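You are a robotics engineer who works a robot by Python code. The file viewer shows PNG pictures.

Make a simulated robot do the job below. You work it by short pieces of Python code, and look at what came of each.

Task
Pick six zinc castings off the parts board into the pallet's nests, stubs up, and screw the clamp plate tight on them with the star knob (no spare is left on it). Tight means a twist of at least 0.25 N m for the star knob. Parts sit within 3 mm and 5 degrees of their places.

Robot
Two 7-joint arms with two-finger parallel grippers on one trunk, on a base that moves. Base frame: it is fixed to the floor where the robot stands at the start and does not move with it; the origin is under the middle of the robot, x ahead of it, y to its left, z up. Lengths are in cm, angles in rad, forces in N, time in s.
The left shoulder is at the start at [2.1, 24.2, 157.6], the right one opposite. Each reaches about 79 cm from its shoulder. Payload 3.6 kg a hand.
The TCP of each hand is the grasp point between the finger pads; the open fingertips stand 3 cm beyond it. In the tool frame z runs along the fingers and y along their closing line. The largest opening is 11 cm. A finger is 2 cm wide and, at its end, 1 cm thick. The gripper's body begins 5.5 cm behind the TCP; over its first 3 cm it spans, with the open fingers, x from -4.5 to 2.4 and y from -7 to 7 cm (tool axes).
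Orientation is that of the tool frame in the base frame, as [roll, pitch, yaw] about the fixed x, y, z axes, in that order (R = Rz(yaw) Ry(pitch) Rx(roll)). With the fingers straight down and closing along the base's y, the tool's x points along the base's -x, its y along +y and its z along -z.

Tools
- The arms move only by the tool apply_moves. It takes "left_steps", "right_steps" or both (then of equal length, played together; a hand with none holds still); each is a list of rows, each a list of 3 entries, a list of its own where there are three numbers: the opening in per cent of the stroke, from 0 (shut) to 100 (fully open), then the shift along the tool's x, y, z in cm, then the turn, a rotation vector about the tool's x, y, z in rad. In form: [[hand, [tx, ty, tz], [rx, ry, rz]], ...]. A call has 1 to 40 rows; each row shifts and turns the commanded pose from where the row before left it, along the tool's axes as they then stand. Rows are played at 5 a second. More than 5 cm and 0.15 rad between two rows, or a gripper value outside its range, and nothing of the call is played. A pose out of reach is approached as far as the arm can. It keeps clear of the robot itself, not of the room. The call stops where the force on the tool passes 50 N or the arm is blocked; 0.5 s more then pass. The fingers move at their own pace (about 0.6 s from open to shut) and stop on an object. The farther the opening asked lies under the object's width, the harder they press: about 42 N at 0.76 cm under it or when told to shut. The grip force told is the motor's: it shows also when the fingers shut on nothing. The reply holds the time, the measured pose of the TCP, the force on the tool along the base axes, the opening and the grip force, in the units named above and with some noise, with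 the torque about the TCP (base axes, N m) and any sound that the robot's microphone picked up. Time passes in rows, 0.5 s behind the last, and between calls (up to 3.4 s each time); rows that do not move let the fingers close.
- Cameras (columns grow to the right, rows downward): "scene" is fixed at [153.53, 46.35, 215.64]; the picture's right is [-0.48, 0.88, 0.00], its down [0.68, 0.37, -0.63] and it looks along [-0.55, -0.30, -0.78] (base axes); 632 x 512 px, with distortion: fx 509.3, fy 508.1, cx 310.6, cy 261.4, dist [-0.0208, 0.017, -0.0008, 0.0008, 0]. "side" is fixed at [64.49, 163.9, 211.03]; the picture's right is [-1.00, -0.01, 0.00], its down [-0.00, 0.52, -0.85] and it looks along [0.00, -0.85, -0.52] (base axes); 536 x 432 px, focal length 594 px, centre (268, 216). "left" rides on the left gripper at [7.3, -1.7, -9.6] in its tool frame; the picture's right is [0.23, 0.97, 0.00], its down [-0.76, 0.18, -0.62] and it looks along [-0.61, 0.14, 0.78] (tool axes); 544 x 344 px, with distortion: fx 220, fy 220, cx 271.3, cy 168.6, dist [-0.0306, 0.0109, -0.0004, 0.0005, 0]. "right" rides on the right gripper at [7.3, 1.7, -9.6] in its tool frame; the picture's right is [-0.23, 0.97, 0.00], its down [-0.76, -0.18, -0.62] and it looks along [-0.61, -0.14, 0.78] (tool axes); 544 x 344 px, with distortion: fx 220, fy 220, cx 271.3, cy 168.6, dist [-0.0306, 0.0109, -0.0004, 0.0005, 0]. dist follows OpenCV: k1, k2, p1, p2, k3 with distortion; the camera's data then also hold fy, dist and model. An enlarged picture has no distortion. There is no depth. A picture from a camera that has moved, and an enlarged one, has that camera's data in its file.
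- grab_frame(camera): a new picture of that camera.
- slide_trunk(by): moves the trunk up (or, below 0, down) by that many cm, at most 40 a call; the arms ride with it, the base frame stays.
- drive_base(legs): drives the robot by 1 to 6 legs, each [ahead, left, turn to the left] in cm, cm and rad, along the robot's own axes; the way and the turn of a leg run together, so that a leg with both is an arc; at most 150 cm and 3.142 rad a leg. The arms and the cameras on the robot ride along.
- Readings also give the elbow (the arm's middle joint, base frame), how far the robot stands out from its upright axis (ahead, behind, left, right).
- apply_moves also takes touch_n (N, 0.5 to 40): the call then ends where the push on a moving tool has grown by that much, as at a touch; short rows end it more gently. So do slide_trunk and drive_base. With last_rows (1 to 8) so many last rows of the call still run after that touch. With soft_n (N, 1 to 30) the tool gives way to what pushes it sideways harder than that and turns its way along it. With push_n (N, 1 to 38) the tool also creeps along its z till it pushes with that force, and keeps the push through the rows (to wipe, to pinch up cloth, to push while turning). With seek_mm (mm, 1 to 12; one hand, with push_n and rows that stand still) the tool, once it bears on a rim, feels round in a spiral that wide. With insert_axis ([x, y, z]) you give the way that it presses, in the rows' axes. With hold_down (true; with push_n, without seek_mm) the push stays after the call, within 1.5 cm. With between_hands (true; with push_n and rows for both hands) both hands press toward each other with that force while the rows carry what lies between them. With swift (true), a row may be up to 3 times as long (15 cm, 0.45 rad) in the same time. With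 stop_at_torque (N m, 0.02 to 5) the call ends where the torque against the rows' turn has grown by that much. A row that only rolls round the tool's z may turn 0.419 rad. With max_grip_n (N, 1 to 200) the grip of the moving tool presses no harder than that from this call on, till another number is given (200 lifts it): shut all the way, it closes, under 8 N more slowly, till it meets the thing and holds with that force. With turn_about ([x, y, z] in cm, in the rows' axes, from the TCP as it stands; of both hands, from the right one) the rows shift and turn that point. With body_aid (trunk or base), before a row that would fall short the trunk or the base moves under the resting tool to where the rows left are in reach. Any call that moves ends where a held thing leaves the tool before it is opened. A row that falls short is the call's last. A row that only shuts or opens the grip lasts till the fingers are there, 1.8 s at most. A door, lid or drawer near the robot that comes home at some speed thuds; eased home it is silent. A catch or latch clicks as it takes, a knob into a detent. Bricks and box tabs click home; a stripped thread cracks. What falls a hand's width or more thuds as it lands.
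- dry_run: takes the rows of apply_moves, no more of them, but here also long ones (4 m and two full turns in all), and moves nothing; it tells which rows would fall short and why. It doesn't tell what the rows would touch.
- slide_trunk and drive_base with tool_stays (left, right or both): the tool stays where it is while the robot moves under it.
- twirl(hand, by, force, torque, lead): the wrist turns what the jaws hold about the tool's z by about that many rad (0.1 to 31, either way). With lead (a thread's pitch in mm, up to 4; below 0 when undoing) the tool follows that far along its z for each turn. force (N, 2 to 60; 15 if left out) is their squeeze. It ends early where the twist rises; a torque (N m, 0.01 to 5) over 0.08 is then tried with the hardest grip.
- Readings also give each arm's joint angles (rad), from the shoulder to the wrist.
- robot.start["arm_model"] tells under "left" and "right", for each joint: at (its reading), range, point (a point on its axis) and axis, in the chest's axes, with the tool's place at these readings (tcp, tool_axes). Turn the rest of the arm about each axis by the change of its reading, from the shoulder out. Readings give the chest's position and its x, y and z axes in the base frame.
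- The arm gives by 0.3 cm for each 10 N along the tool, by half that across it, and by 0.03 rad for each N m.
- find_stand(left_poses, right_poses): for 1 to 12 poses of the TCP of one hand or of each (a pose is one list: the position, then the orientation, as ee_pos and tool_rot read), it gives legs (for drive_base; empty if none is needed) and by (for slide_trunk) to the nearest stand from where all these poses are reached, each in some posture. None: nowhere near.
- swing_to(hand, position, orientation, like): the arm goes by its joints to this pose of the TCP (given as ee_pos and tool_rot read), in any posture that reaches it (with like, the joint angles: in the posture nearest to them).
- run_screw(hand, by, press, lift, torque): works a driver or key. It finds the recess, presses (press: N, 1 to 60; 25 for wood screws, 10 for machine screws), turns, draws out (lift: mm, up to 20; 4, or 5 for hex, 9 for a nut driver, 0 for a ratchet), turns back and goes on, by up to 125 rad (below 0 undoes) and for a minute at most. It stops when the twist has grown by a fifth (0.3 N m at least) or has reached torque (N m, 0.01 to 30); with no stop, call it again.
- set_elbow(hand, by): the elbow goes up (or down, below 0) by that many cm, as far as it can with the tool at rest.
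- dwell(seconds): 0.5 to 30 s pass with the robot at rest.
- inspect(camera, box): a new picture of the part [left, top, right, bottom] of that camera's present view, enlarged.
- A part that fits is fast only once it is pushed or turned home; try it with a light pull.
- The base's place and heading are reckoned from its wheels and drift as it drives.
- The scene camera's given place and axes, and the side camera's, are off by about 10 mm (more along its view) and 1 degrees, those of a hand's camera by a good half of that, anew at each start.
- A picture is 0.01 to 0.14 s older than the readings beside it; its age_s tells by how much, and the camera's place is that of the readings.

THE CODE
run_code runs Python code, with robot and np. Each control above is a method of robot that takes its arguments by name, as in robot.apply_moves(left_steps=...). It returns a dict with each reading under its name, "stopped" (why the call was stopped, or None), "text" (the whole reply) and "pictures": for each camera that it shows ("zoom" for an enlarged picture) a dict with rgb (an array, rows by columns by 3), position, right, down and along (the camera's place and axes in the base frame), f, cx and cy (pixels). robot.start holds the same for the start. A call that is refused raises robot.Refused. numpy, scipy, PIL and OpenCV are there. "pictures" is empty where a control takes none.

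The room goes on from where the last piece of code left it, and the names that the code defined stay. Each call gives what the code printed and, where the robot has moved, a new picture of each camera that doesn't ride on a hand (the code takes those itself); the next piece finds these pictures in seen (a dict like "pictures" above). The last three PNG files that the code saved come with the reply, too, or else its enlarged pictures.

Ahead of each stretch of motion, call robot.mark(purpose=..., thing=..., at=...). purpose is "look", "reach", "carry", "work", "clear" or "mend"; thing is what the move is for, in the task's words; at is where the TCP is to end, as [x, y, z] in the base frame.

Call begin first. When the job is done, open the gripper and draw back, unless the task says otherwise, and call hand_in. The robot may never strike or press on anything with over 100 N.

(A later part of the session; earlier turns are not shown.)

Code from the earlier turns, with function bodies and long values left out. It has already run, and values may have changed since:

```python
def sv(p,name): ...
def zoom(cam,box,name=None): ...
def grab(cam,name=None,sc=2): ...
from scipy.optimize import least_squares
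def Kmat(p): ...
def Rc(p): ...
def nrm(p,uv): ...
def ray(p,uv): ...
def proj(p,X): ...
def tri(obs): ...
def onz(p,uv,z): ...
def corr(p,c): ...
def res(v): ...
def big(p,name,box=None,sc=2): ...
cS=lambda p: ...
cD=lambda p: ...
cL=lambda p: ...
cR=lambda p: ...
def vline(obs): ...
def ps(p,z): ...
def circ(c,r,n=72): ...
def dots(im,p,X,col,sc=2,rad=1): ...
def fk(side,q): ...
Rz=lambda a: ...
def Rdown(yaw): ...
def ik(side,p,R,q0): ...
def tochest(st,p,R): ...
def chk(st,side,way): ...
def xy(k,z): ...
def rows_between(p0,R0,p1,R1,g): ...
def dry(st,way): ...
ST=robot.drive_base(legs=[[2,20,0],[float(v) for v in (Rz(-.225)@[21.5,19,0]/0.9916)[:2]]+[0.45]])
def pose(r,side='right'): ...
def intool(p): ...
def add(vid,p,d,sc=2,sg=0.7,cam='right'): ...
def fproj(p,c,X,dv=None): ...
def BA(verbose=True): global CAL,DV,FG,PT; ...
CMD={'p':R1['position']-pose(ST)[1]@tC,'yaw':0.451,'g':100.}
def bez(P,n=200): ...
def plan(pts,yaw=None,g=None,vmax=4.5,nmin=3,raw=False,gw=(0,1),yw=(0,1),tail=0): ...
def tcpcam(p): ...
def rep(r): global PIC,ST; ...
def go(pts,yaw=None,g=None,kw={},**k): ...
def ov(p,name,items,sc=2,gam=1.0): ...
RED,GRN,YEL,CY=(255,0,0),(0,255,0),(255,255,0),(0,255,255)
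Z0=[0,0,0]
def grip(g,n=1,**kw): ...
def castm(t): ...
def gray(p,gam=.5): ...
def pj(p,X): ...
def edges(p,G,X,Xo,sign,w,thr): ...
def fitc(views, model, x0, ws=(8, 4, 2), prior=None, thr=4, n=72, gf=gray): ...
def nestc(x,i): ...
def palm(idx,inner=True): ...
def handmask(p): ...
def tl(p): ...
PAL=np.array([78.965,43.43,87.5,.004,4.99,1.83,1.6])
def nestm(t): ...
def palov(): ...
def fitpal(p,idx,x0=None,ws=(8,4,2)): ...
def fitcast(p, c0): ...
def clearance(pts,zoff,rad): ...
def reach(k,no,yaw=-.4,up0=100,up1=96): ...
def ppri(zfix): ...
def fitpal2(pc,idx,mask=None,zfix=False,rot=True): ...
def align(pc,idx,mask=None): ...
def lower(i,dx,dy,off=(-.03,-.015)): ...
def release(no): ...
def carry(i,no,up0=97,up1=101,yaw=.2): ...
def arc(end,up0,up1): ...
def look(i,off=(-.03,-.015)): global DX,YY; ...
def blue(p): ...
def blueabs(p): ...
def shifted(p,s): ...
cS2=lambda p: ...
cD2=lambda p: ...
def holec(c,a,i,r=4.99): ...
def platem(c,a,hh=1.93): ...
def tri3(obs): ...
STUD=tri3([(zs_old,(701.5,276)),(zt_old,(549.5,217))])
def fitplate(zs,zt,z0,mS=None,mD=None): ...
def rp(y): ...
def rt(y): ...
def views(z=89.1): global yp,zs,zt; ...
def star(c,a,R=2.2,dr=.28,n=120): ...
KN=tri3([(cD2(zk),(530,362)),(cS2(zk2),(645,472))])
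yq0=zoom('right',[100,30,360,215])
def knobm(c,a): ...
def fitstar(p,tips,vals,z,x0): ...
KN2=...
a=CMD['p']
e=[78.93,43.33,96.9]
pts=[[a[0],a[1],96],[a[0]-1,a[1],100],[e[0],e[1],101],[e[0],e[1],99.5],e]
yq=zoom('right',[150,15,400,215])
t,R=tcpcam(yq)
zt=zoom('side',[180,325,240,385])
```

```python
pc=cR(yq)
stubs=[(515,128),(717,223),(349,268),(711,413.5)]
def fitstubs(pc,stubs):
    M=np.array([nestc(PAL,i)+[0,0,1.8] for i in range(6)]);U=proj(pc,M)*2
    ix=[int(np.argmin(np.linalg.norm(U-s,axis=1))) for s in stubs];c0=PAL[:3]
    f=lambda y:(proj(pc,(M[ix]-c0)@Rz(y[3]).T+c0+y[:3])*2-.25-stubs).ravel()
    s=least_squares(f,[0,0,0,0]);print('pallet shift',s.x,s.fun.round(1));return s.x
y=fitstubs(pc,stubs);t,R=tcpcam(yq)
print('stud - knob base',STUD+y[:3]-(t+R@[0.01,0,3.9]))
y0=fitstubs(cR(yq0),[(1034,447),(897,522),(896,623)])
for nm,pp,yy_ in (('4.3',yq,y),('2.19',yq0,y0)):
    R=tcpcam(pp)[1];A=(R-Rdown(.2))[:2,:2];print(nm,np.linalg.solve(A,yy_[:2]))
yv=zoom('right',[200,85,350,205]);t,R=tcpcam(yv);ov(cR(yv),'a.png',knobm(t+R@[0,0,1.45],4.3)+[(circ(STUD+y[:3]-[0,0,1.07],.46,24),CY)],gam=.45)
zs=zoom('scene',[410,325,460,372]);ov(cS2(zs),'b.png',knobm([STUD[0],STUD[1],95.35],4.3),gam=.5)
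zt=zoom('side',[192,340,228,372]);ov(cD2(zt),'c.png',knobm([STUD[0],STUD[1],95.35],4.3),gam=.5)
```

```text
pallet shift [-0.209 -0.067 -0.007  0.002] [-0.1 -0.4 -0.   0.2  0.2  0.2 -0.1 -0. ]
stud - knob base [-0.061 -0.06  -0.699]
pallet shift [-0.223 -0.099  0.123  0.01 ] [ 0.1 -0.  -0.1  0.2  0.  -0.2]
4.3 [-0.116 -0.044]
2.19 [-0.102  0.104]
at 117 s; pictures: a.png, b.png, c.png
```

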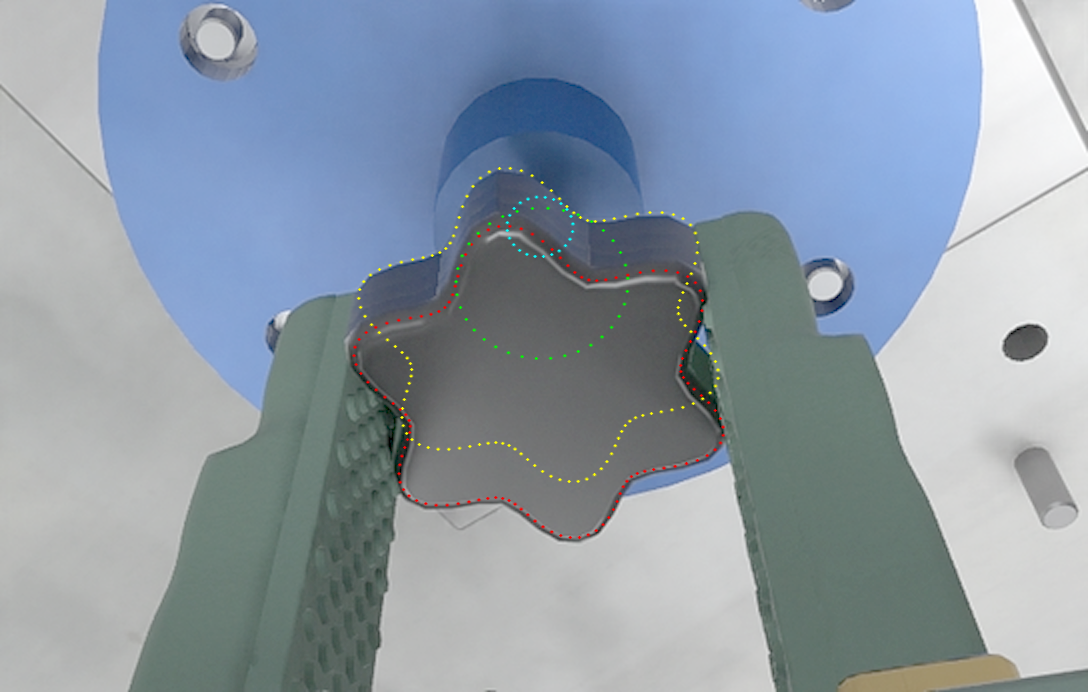

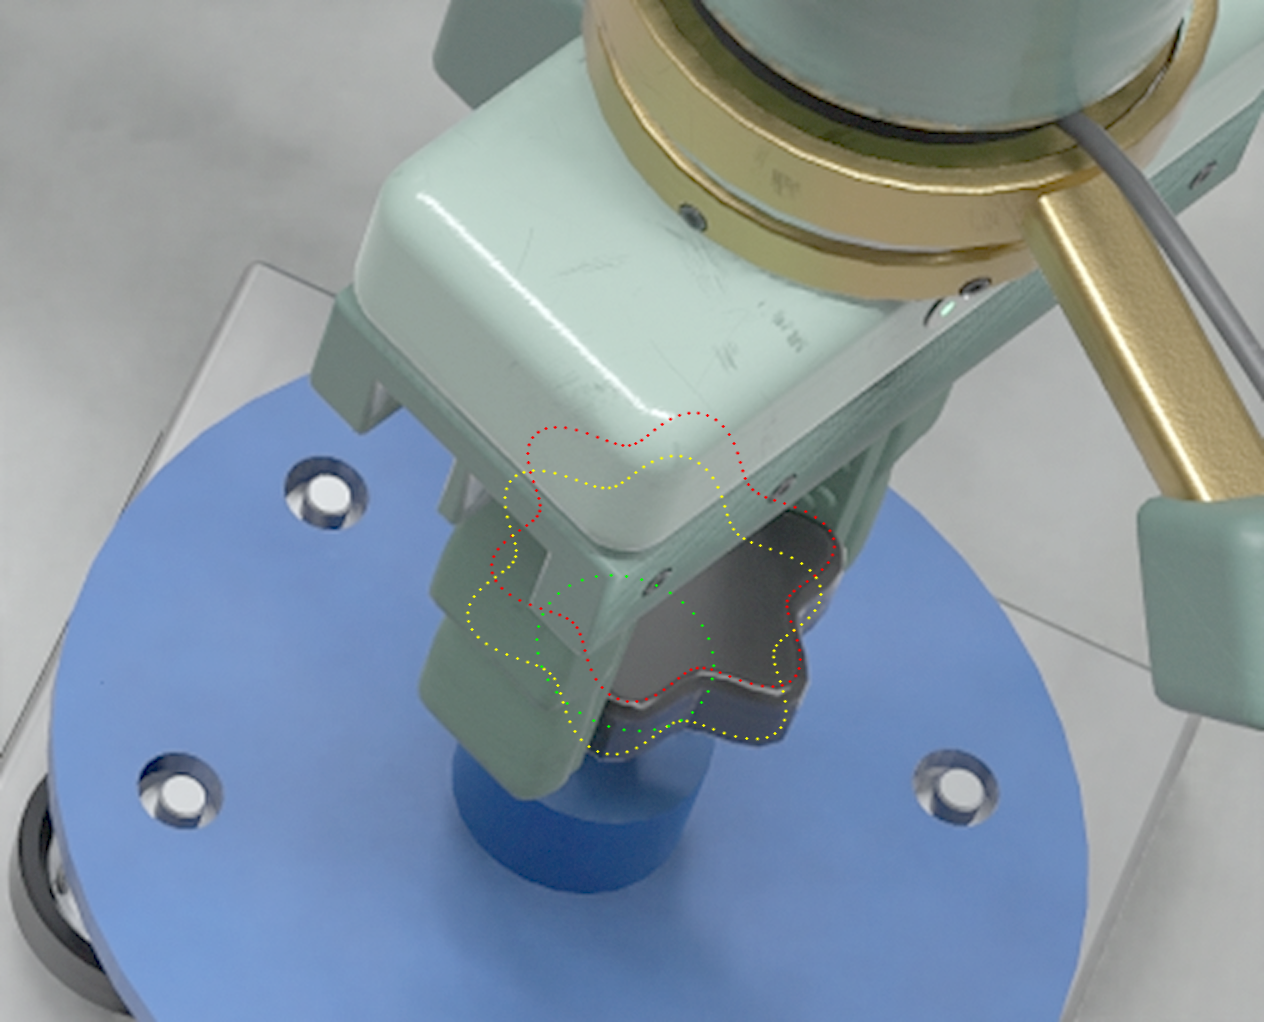

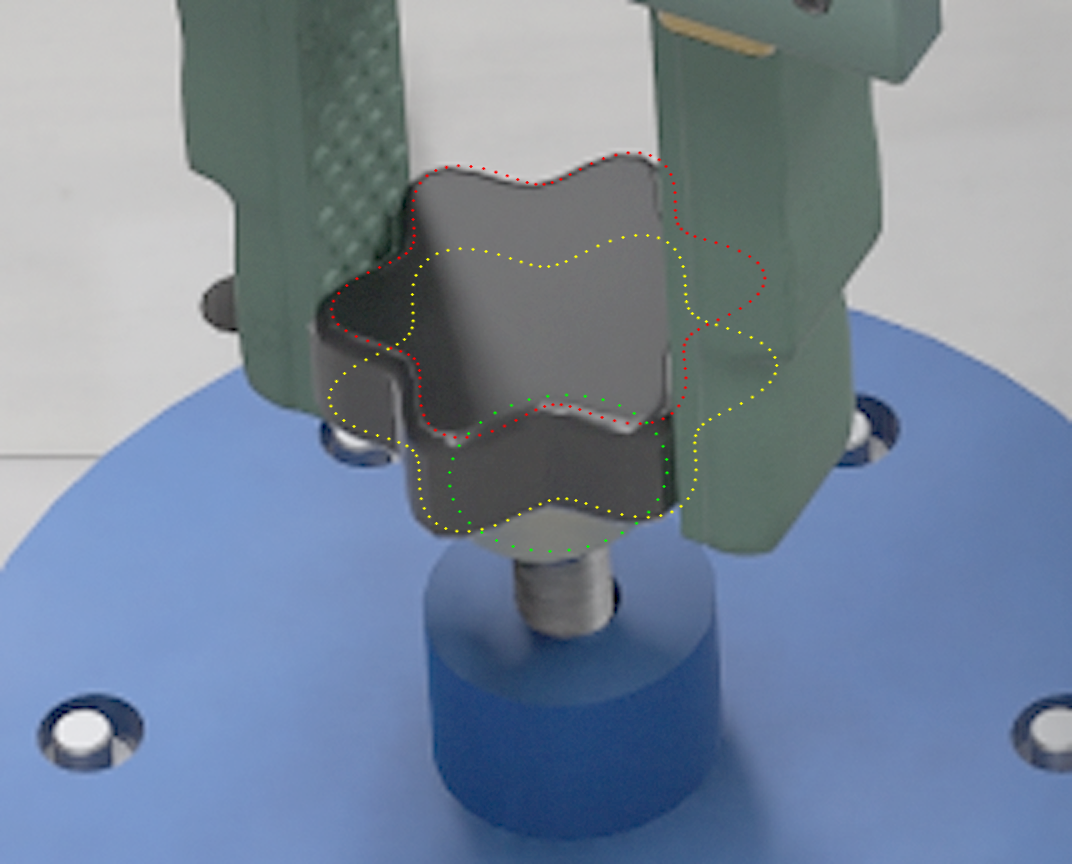

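```python
p=CMD['p'].copy();e=p+[-.07,-.055,-1.4]
C=np.vstack([np.linspace(p,[e[0],e[1],p[2]-.3],10),np.linspace([e[0],e[1],p[2]-.31],e,50)])
r=go(C,raw=True,vmax=.25,kw=dict(touch_n=4))
if r['stopped']: CMD['p']=np.array([e[0],e[1],(r['right_ee_pos'][2]+tcpcam(PIC)[0][2])/2])
def kviews(z):
    global zs,zt,yv
    zs=zoom('scene',[398,326,478,400]);ov(cS2(zs),'b.png',knobm([STUD[0],STUD[1],z],CMD['yaw'])+[(np.array([nestc(PAL,i)+[0,0,1.8] for i in range(6)]),RED)],gam=.6)
    zt=zoom('side',[192,342,228,374]);ov(cD2(zt),'c.png',knobm([STUD[0],STUD[1],z],CMD['yaw']),gam=.5)
    yv=zoom('right',[150,15,400,215]);t,R=tcpcam(yv);ov(cR(yv),'a.png',knobm(t+R@[0,0,1.45],CMD['yaw']),gam=.5)
kviews(CMD['p'][2]-1.55)
```

```text
t 119.4 stop stopped in row 9 (right hand): the force on the tool changed by as much as was asked; the commanded pose now lies on the row's line, as far along as the tool got cmd [78.86  43.275 95.5  ] ee [78.8  43.41 95.79] cam-tcp [78.768 43.321 95.698] rot err [-1.188  0.117 -2.874]
  F [1.1, 1.9, -0.9] T [-0.01, -0.06, 0.02] w 3.88 gf 22.3 q [1.299, 0.614, -1.012, 1.688, 2.162, -2.419, -2.0] elbow [70.27, 16.88, 106.76] chest [28.76, 41.16, 116.99]
   ["right joints allow a turn about the tool's z of: [5.76, -1.222]", "stopped in row 9 (right hand): the force on the tool changed by as much as was asked; the commanded pose now lies on the row's line, as far along as the tool got"]
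at 119 s; pictures: scene, side, b.png, c.png, a.png
```

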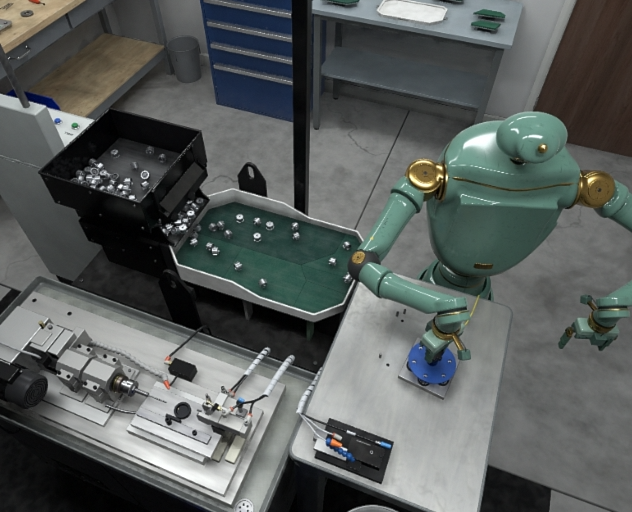

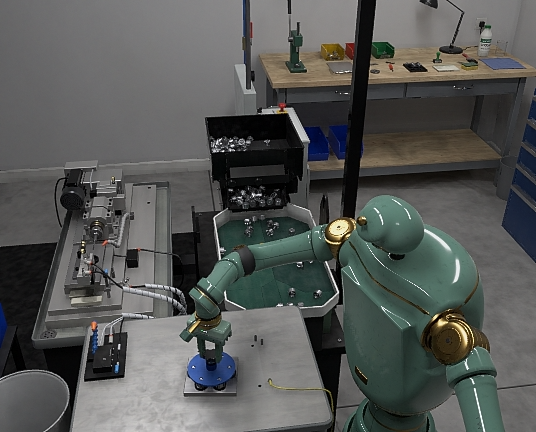

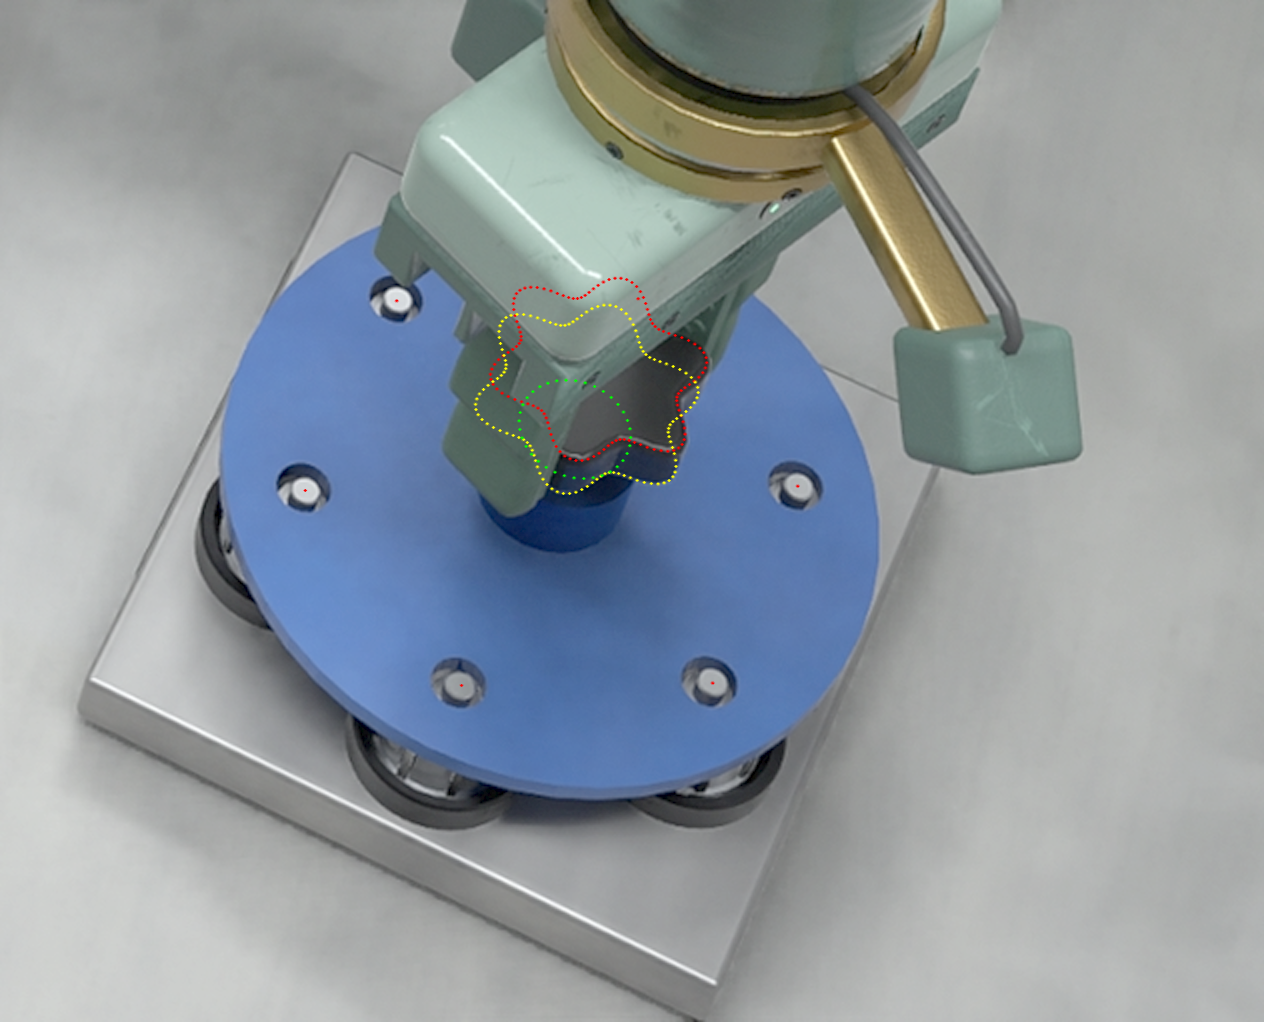

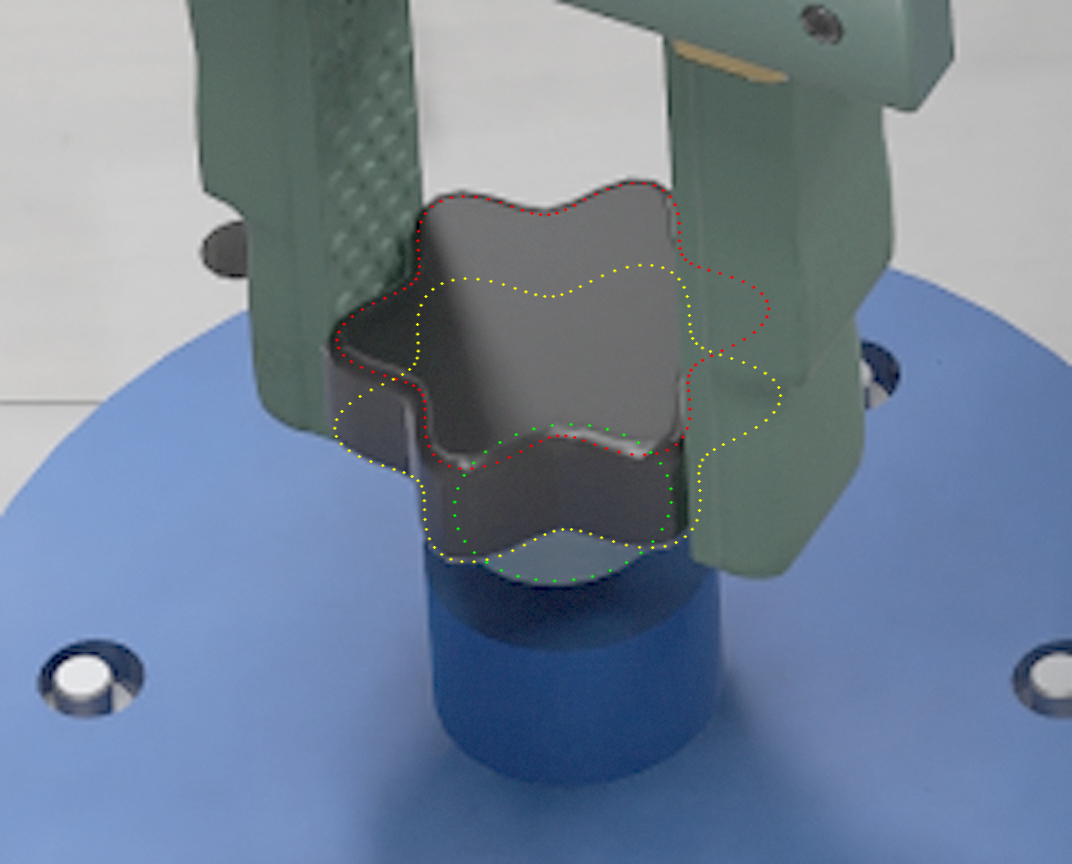

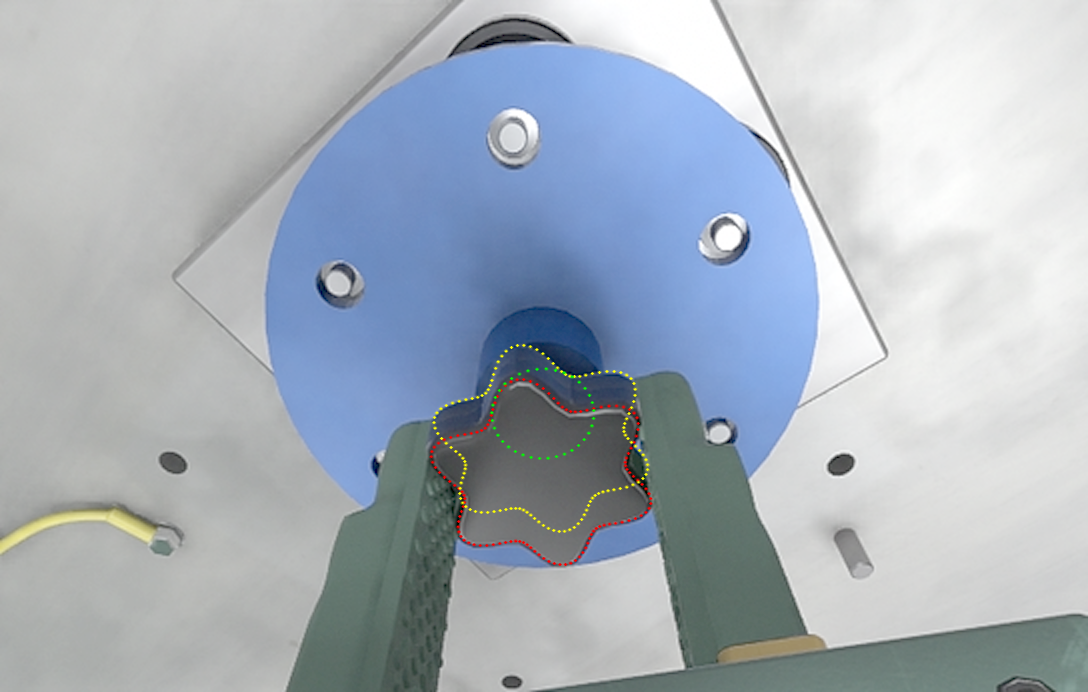

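```python
def turnrows(a,g,lead=0,vmax=.4):
    for n in range(2,40):
        i=np.arange(n)+.5;m=min(2.,n/2);v=np.sin(np.pi/2*np.minimum(1,np.minimum(i,n-i)/m));v=v/v.sum()*a
        if abs(v).max()<=vmax: break
    return [[g,[0,0,float(x*lead/2/np.pi)],[0,0,float(x)]] for x in v]
def curyaw():
    R=tcpcam(PIC)[1];y=np.arctan2(-R[1,0],-R[0,0]);return y+2*np.pi*np.round((CMD['yaw']-y)/2/np.pi)
robot.mark(purpose='work',thing='star knob, screwed down on the clamp plate',at=[78.86,43.35,95.15])
r=robot.apply_moves(right_steps=turnrows(4.7,0,vmax=.33),push_n=4,stop_at_torque=.2)
CMD['yaw']-=4.7;rep(r);print(curyaw())
kviews(94.1)
```

```text
t 123.1 stop None cmd [78.86  43.275 95.744] ee [78.9  43.29 95.64] cam-tcp [78.924 43.335 95.503] rot err [-0.044 -3.849 -4.158]
  F [2.1, 1.2, 3.1] T [-0.04, 0.0, 0.04] w 3.88 gf 22.3 q [1.883, 0.682, -1.841, 1.686, 2.162, -1.656, 2.334] elbow [71.75, 15.66, 119.34] chest [28.74, 41.16, 116.99]
   ["right joints allow a turn about the tool's z of: [1.047, -5.934]"]
-0.4041602258183251
at 123 s; pictures: scene, side, b.png, c.png, a.png
```

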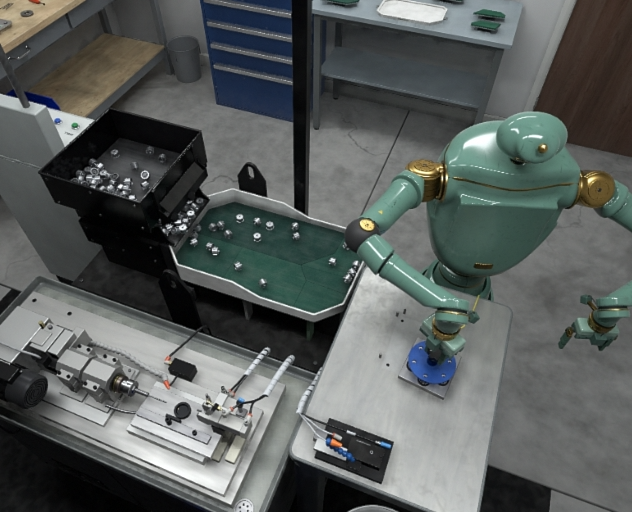

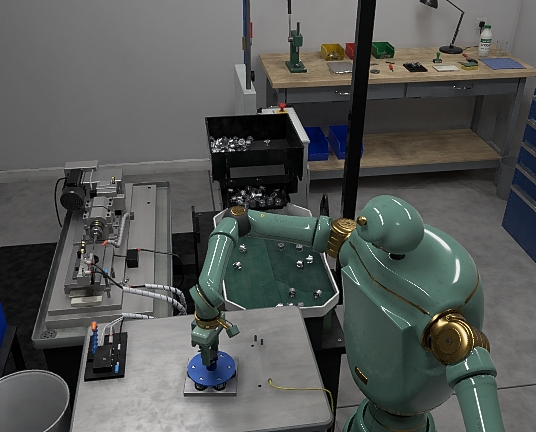

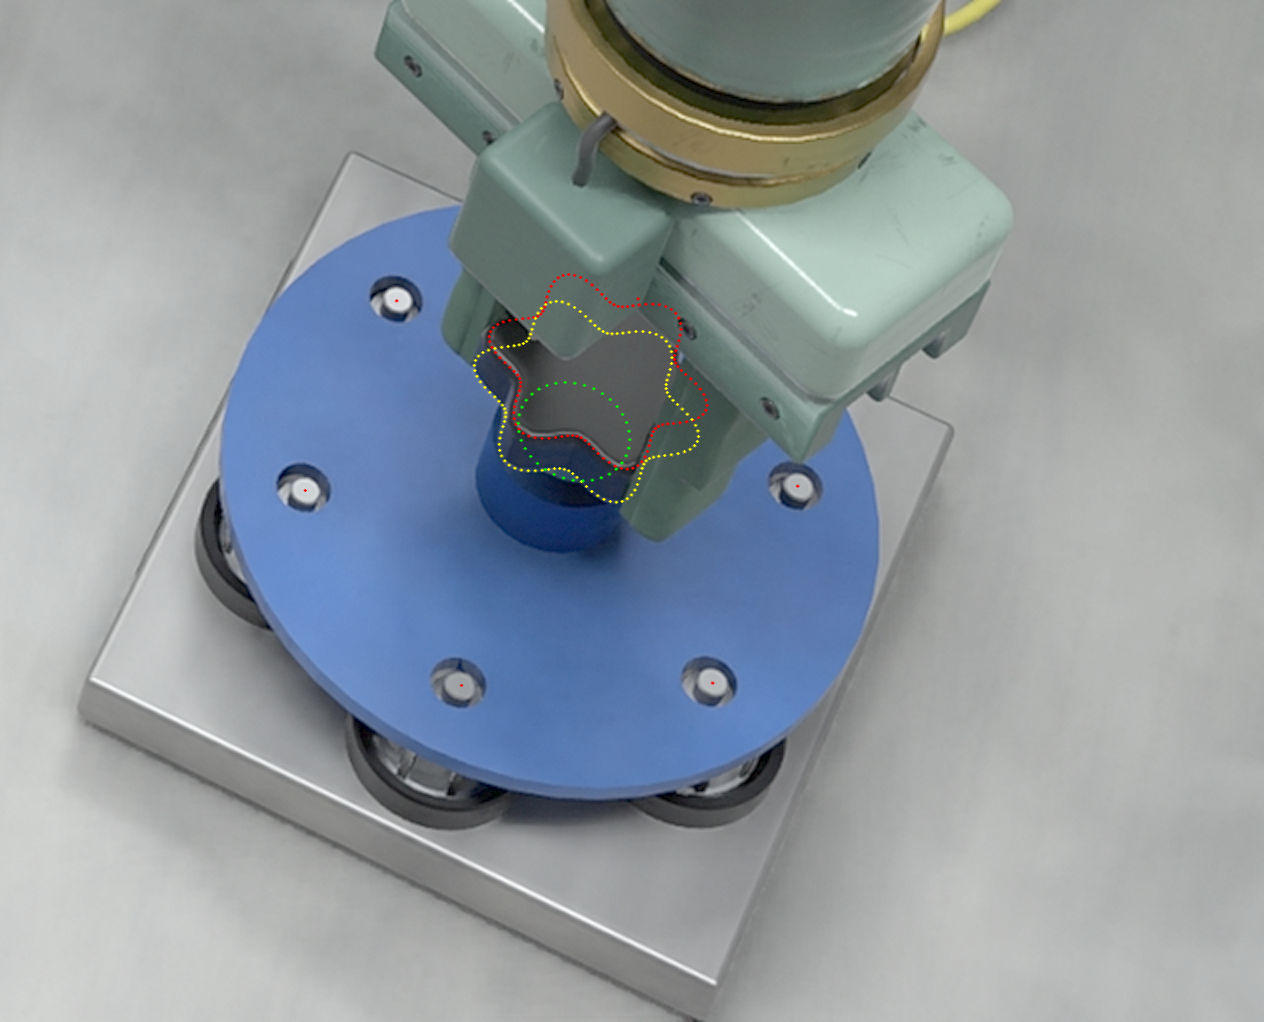

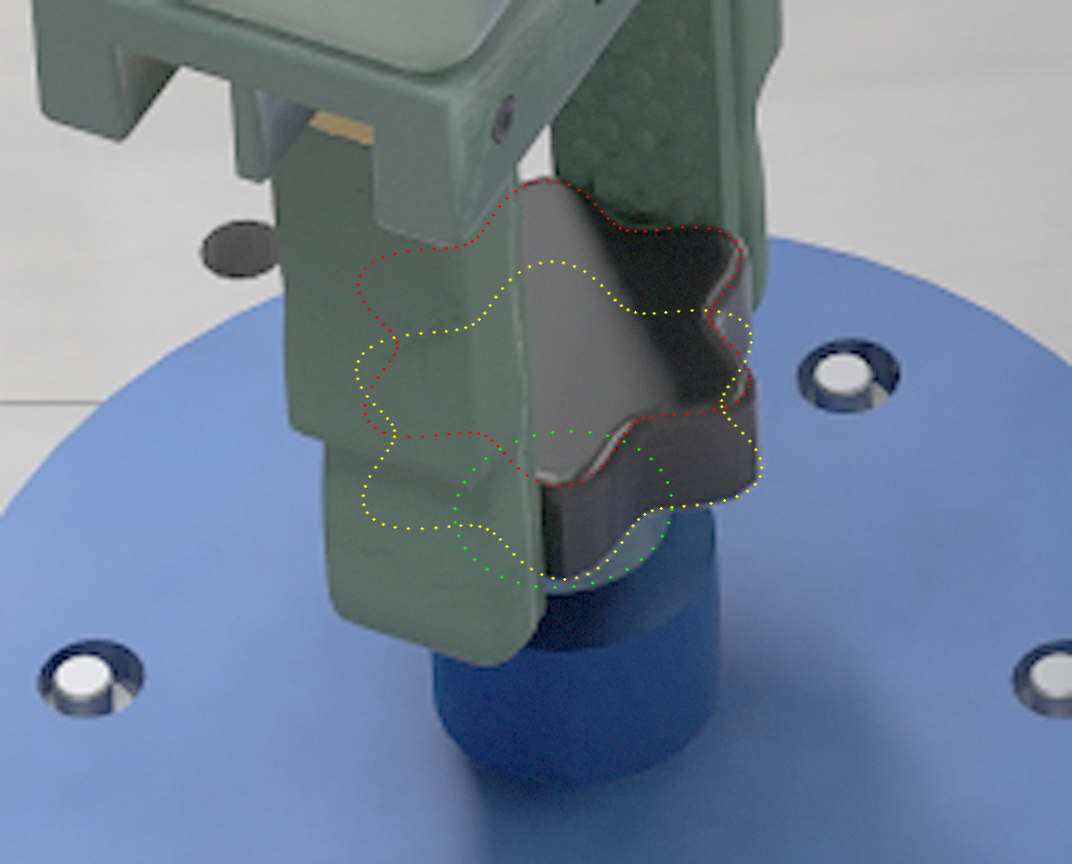

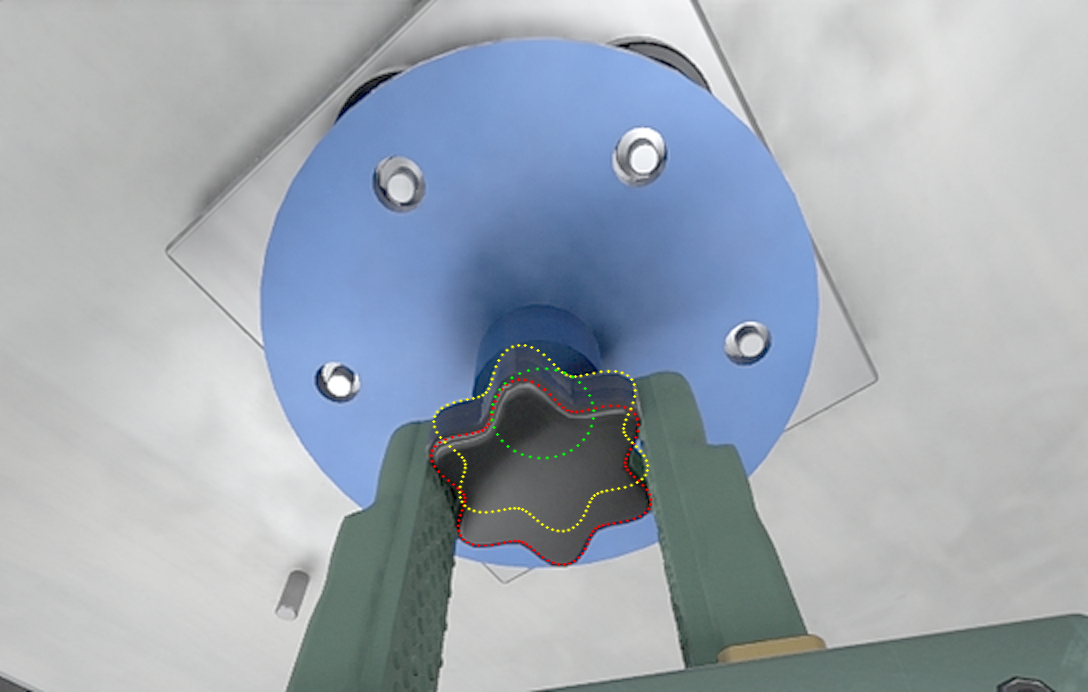

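```python
S5=5*np.pi/3
def regrip(a=S5,d=(0,0,0),**kw):
    rows=turnrows(-a,53,vmax=.415);rows[0][1]=[float(v) for v in Rdown(CMD['yaw']).T@np.array(d,float)]
    if any(d): rows[0][2]=[0,0,-.14];rows[1][2][2]=float(np.clip(rows[1][2][2],-.415,0));rows[-1][2][2]+=float(-a-sum(x[2][2] for x in rows))
    r=robot.apply_moves(right_steps=[[53,Z0,Z0]]+rows+[[0,Z0,Z0]],**kw);CMD['yaw']+=a;CMD['g']=0;rep(r);return r
def stroke(a=S5,vmax=.4,tq=.12):
    r=robot.apply_moves(right_steps=turnrows(a,0,lead=.15,vmax=vmax),stop_at_torque=tq);CMD['yaw']-=a;rep(r);return r
print(robot.dry_run(right_steps=turnrows(-S5,53)+turnrows(S5,0,lead=.15))['text'])
for k in range(2):
    r=regrip(d=(.03,.02,.05) if k==0 else (0,0,0))
    if r['stopped'] or abs(r['right_gripper_width']-3.88)>.15: break
    r=stroke()
    if r['stopped']: break
kviews(93.86)
```

```text
every row is in reach
t 128.1 stop None cmd [78.86  43.275 95.744] ee [78.82 43.43 95.58] cam-tcp [78.735 43.396 95.488] rot err [-3.105  5.715 -2.783]
  F [-3.1, -0.6, -0.1] T [0.04, -0.08, -0.03] w 3.91 gf 24.1 q [1.262, 0.595, -0.963, 1.679, 2.171, -2.478, -2.513] elbow [69.89, 16.91, 106.03] chest [28.72, 41.13, 117.01]
   ["right joints allow a turn about the tool's z of: [6.283, -0.698]"]
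t 131.5 stop None cmd [78.86  43.275 95.744] ee [79.01 43.44 95.33] cam-tcp [78.84  43.394 95.309] rot err [-0.619 -5.955 -5.059]
  F [1.2, 0.3, 1.3] T [-0.03, -0.01, 0.0] w 3.88 gf 24.2 q [1.883, 0.679, -1.852, 1.682, 2.157, -1.646, 2.33] elbow [72.07, 16.06, 119.79] chest [28.73, 41.15, 117.0]
   ["right joints allow a turn about the tool's z of: [1.047, -5.934]"]
t 136.3 stop None cmd [78.86  43.275 95.744] ee [78.85 43.39 95.21] cam-tcp [78.763 43.387 95.316] rot err [-1.752  4.077  0.159]
  F [-2.1, -1.0, 0.6] T [0.05, -0.02, -0.01] w 3.91 gf 24.0 q [1.264, 0.593, -0.969, 1.679, 2.166, -2.473, -2.519] elbow [70.48, 17.21, 105.58] chest [28.73, 41.13, 116.97]
   ["right joints allow a turn about the tool's z of: [6.283, -0.698]"]
t 139.7 stop None cmd [78.86  43.275 95.744] ee [78.8  43.47 95.16] cam-tcp [78.809 43.293 95.304] rot err [-2.92  -3.538 -0.043]
  F [1.1, 1.6, 0.6] T [0.01, 0.03, 0.08] w 3.89 gf 24.3 q [1.89, 0.675, -1.864, 1.684, 2.157, -1.634, 2.323] elbow [72.03, 15.8, 119.88] chest [28.76, 41.15, 117.0]
   ["right joints allow a turn about the tool's z of: [1.047, -5.934]"]
at 140 s; pictures: scene, side, b.png, c.png, a.png
```

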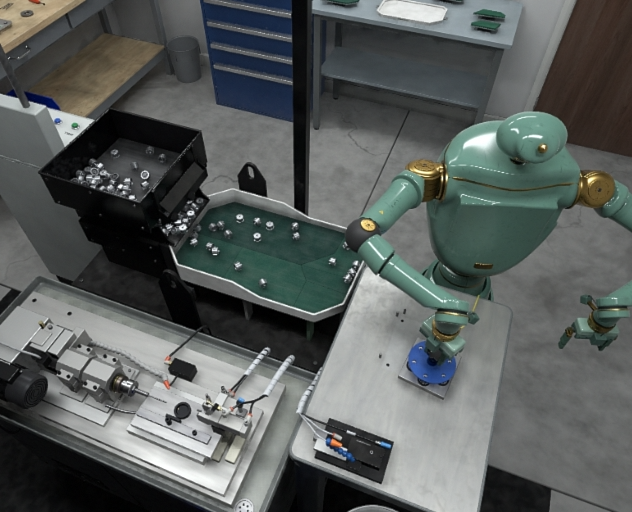

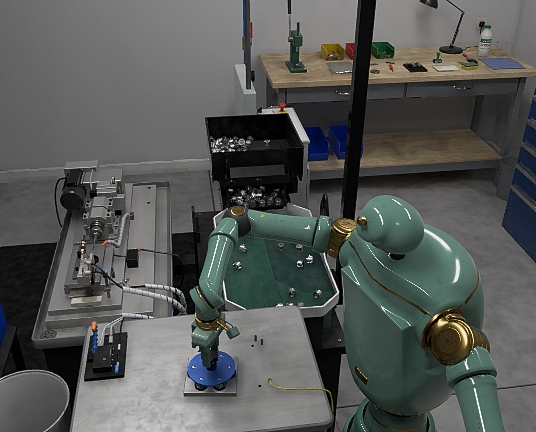

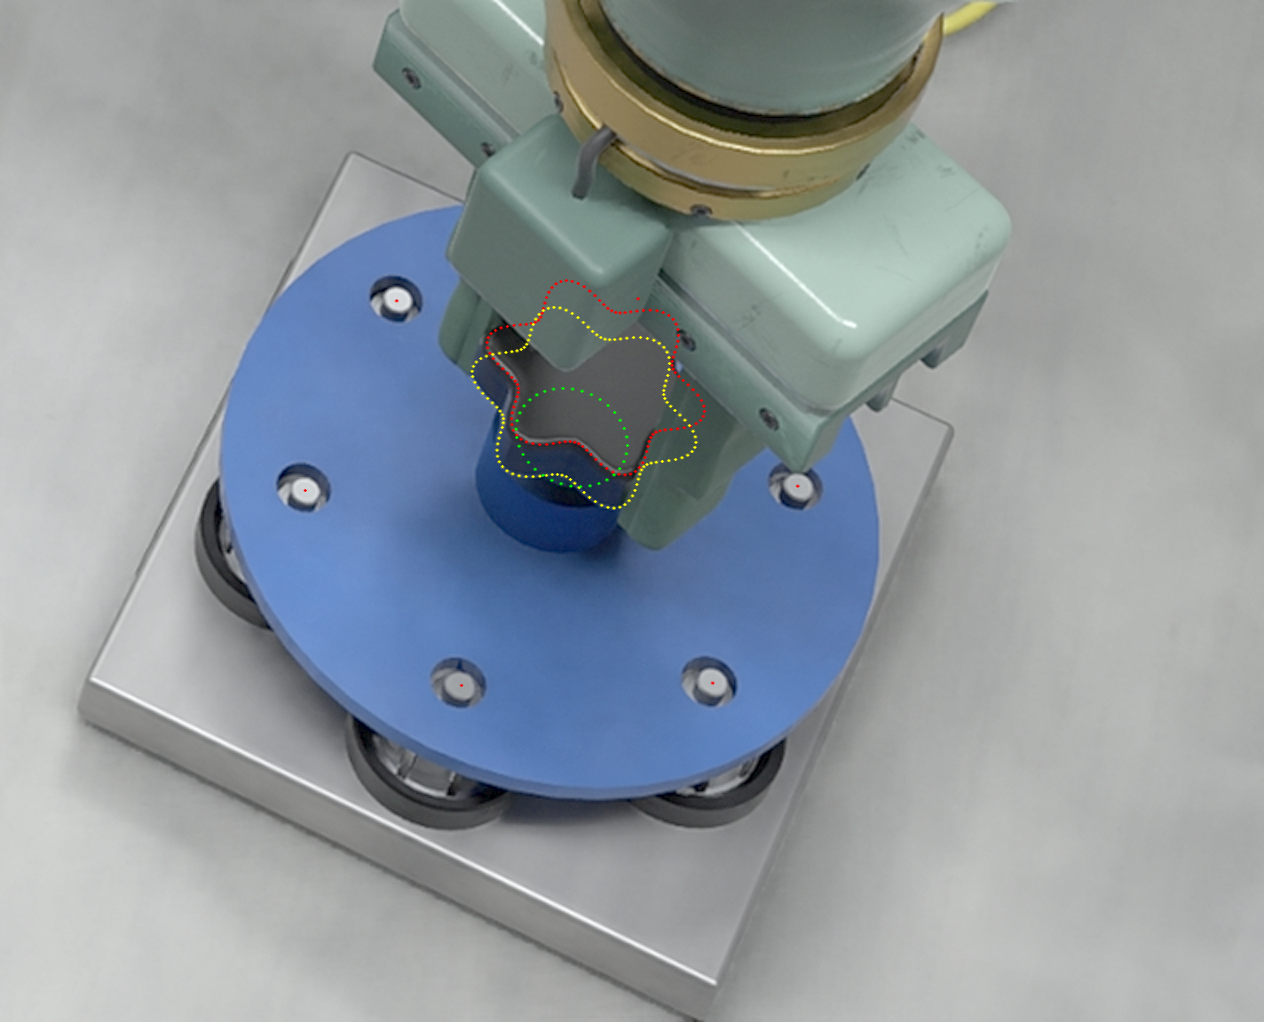

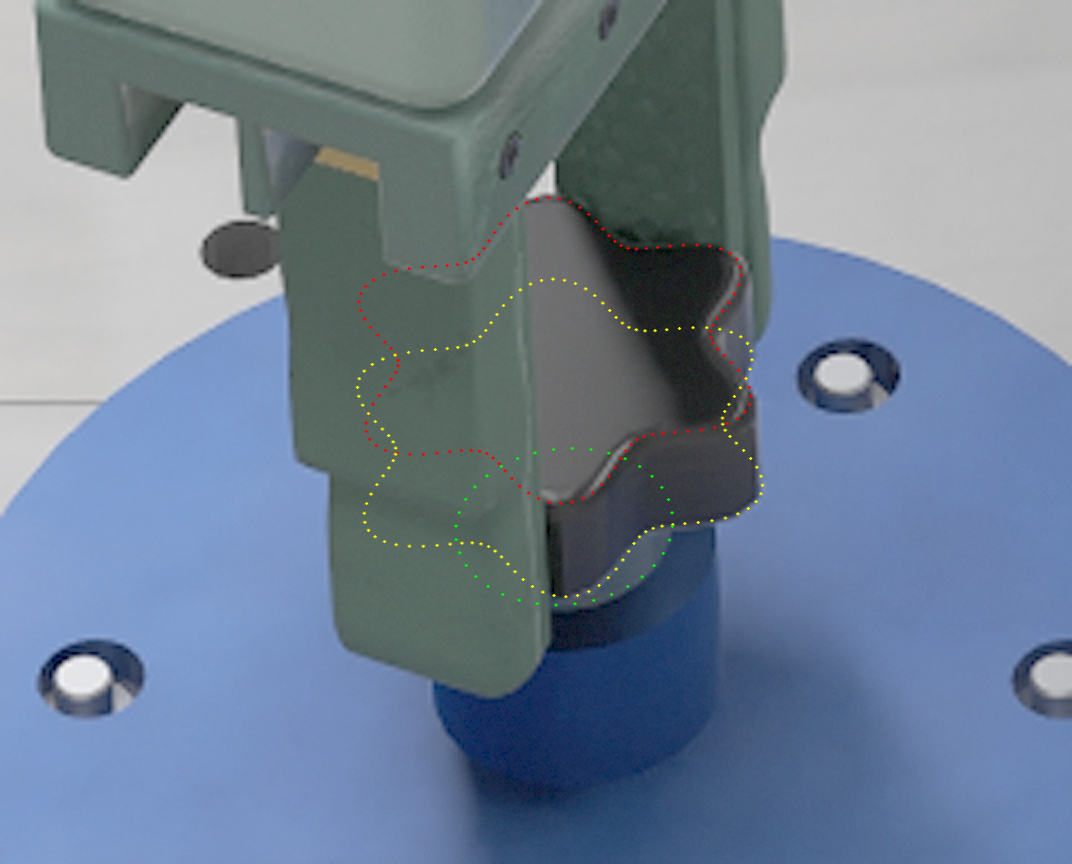

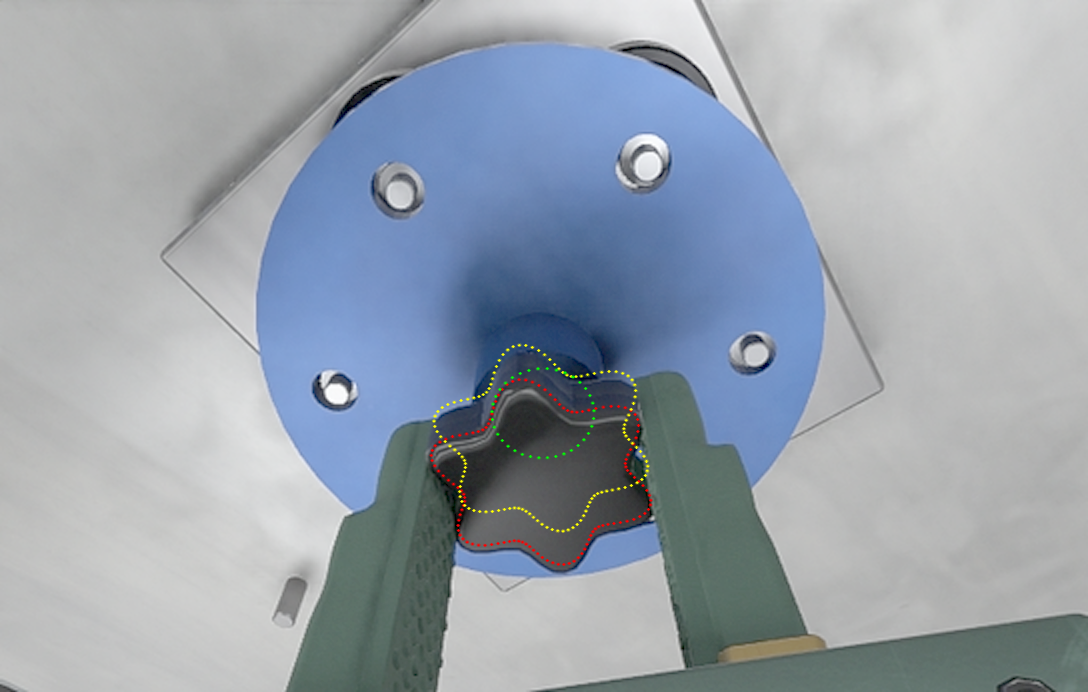

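```python
for vm in (.4,.25):
    r=regrip()
    if r['stopped'] or abs(r['right_gripper_width']-3.88)>.15: break
    r=stroke(vmax=vm)
    if r['stopped']: CMD['yaw']=curyaw();break
kviews(93.66)
```

```text
t 144.6 stop None cmd [78.86  43.275 95.744] ee [78.78 43.47 95.17] cam-tcp [78.788 43.344 95.264] rot err [-0.194  3.551 -2.428]
  F [1.5, 1.0, 1.7] T [0.01, 0.01, 0.06] w 3.92 gf 24.1 q [1.274, 0.602, -0.988, 1.681, 2.152, -2.436, -2.536] elbow [70.24, 16.8, 105.97] chest [28.75, 41.15, 116.97]
   ["right joints allow a turn about the tool's z of: [6.283, -0.698]"]
t 147.9 stop None cmd [78.86  43.275 95.744] ee [78.89 43.41 95.14] cam-tcp [78.956 43.509 95.151] rot err [-2.618 -1.585 -1.15 ]
  F [1.9, 1.4, 1.5] T [0.01, -0.06, 0.07] w 3.88 gf 24.1 q [1.881, 0.677, -1.855, 1.682, 2.155, -1.639, 2.325] elbow [71.82, 15.71, 119.52] chest [28.74, 41.15, 117.01]
   ["right joints allow a turn about the tool's z of: [1.047, -5.934]"]
t 152.8 stop None cmd [78.86  43.275 95.744] ee [78.84 43.39 95.14] cam-tcp [78.771 43.313 94.981] rot err [-0.888  4.947  2.35 ]
  F [-1.2, 0.1, 0.2] T [-0.09, 0.07, -0.04] w 3.87 gf 24.4 q [1.271, 0.602, -0.99, 1.681, 2.147, -2.435, -2.543] elbow [70.42, 16.93, 105.91] chest [28.75, 41.14, 116.98]
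   ["right joints allow a turn about the tool's z of: [6.283, -0.698]"]
t 157.6 stop stopped in row 22 (right hand): the torque grew by the amount asked; the commanded pose is now the measured one cmd [78.86  43.275 95.744] ee [78.81 43.3  94.95] cam-tcp [78.965 43.329 94.979] rot err [ -2.176  -1.79  335.75 ]
  F [-0.9, -0.3, 0.2] T [0.06, -0.01, -0.16] w 3.89 gf 24.1 q [1.826, 0.686, -1.785, 1.679, 2.135, -1.691, 2.014] elbow [71.92, 15.72, 118.41] chest [28.69, 41.12, 117.04]
   ["right joints allow a turn about the tool's z of: [1.396, -5.585]", 'stopped in row 22 (right hand): the torque grew by the amount asked; the commanded pose is now the measured one']
at 158 s; pictures: scene, side, b.png, c.png, a.png
```

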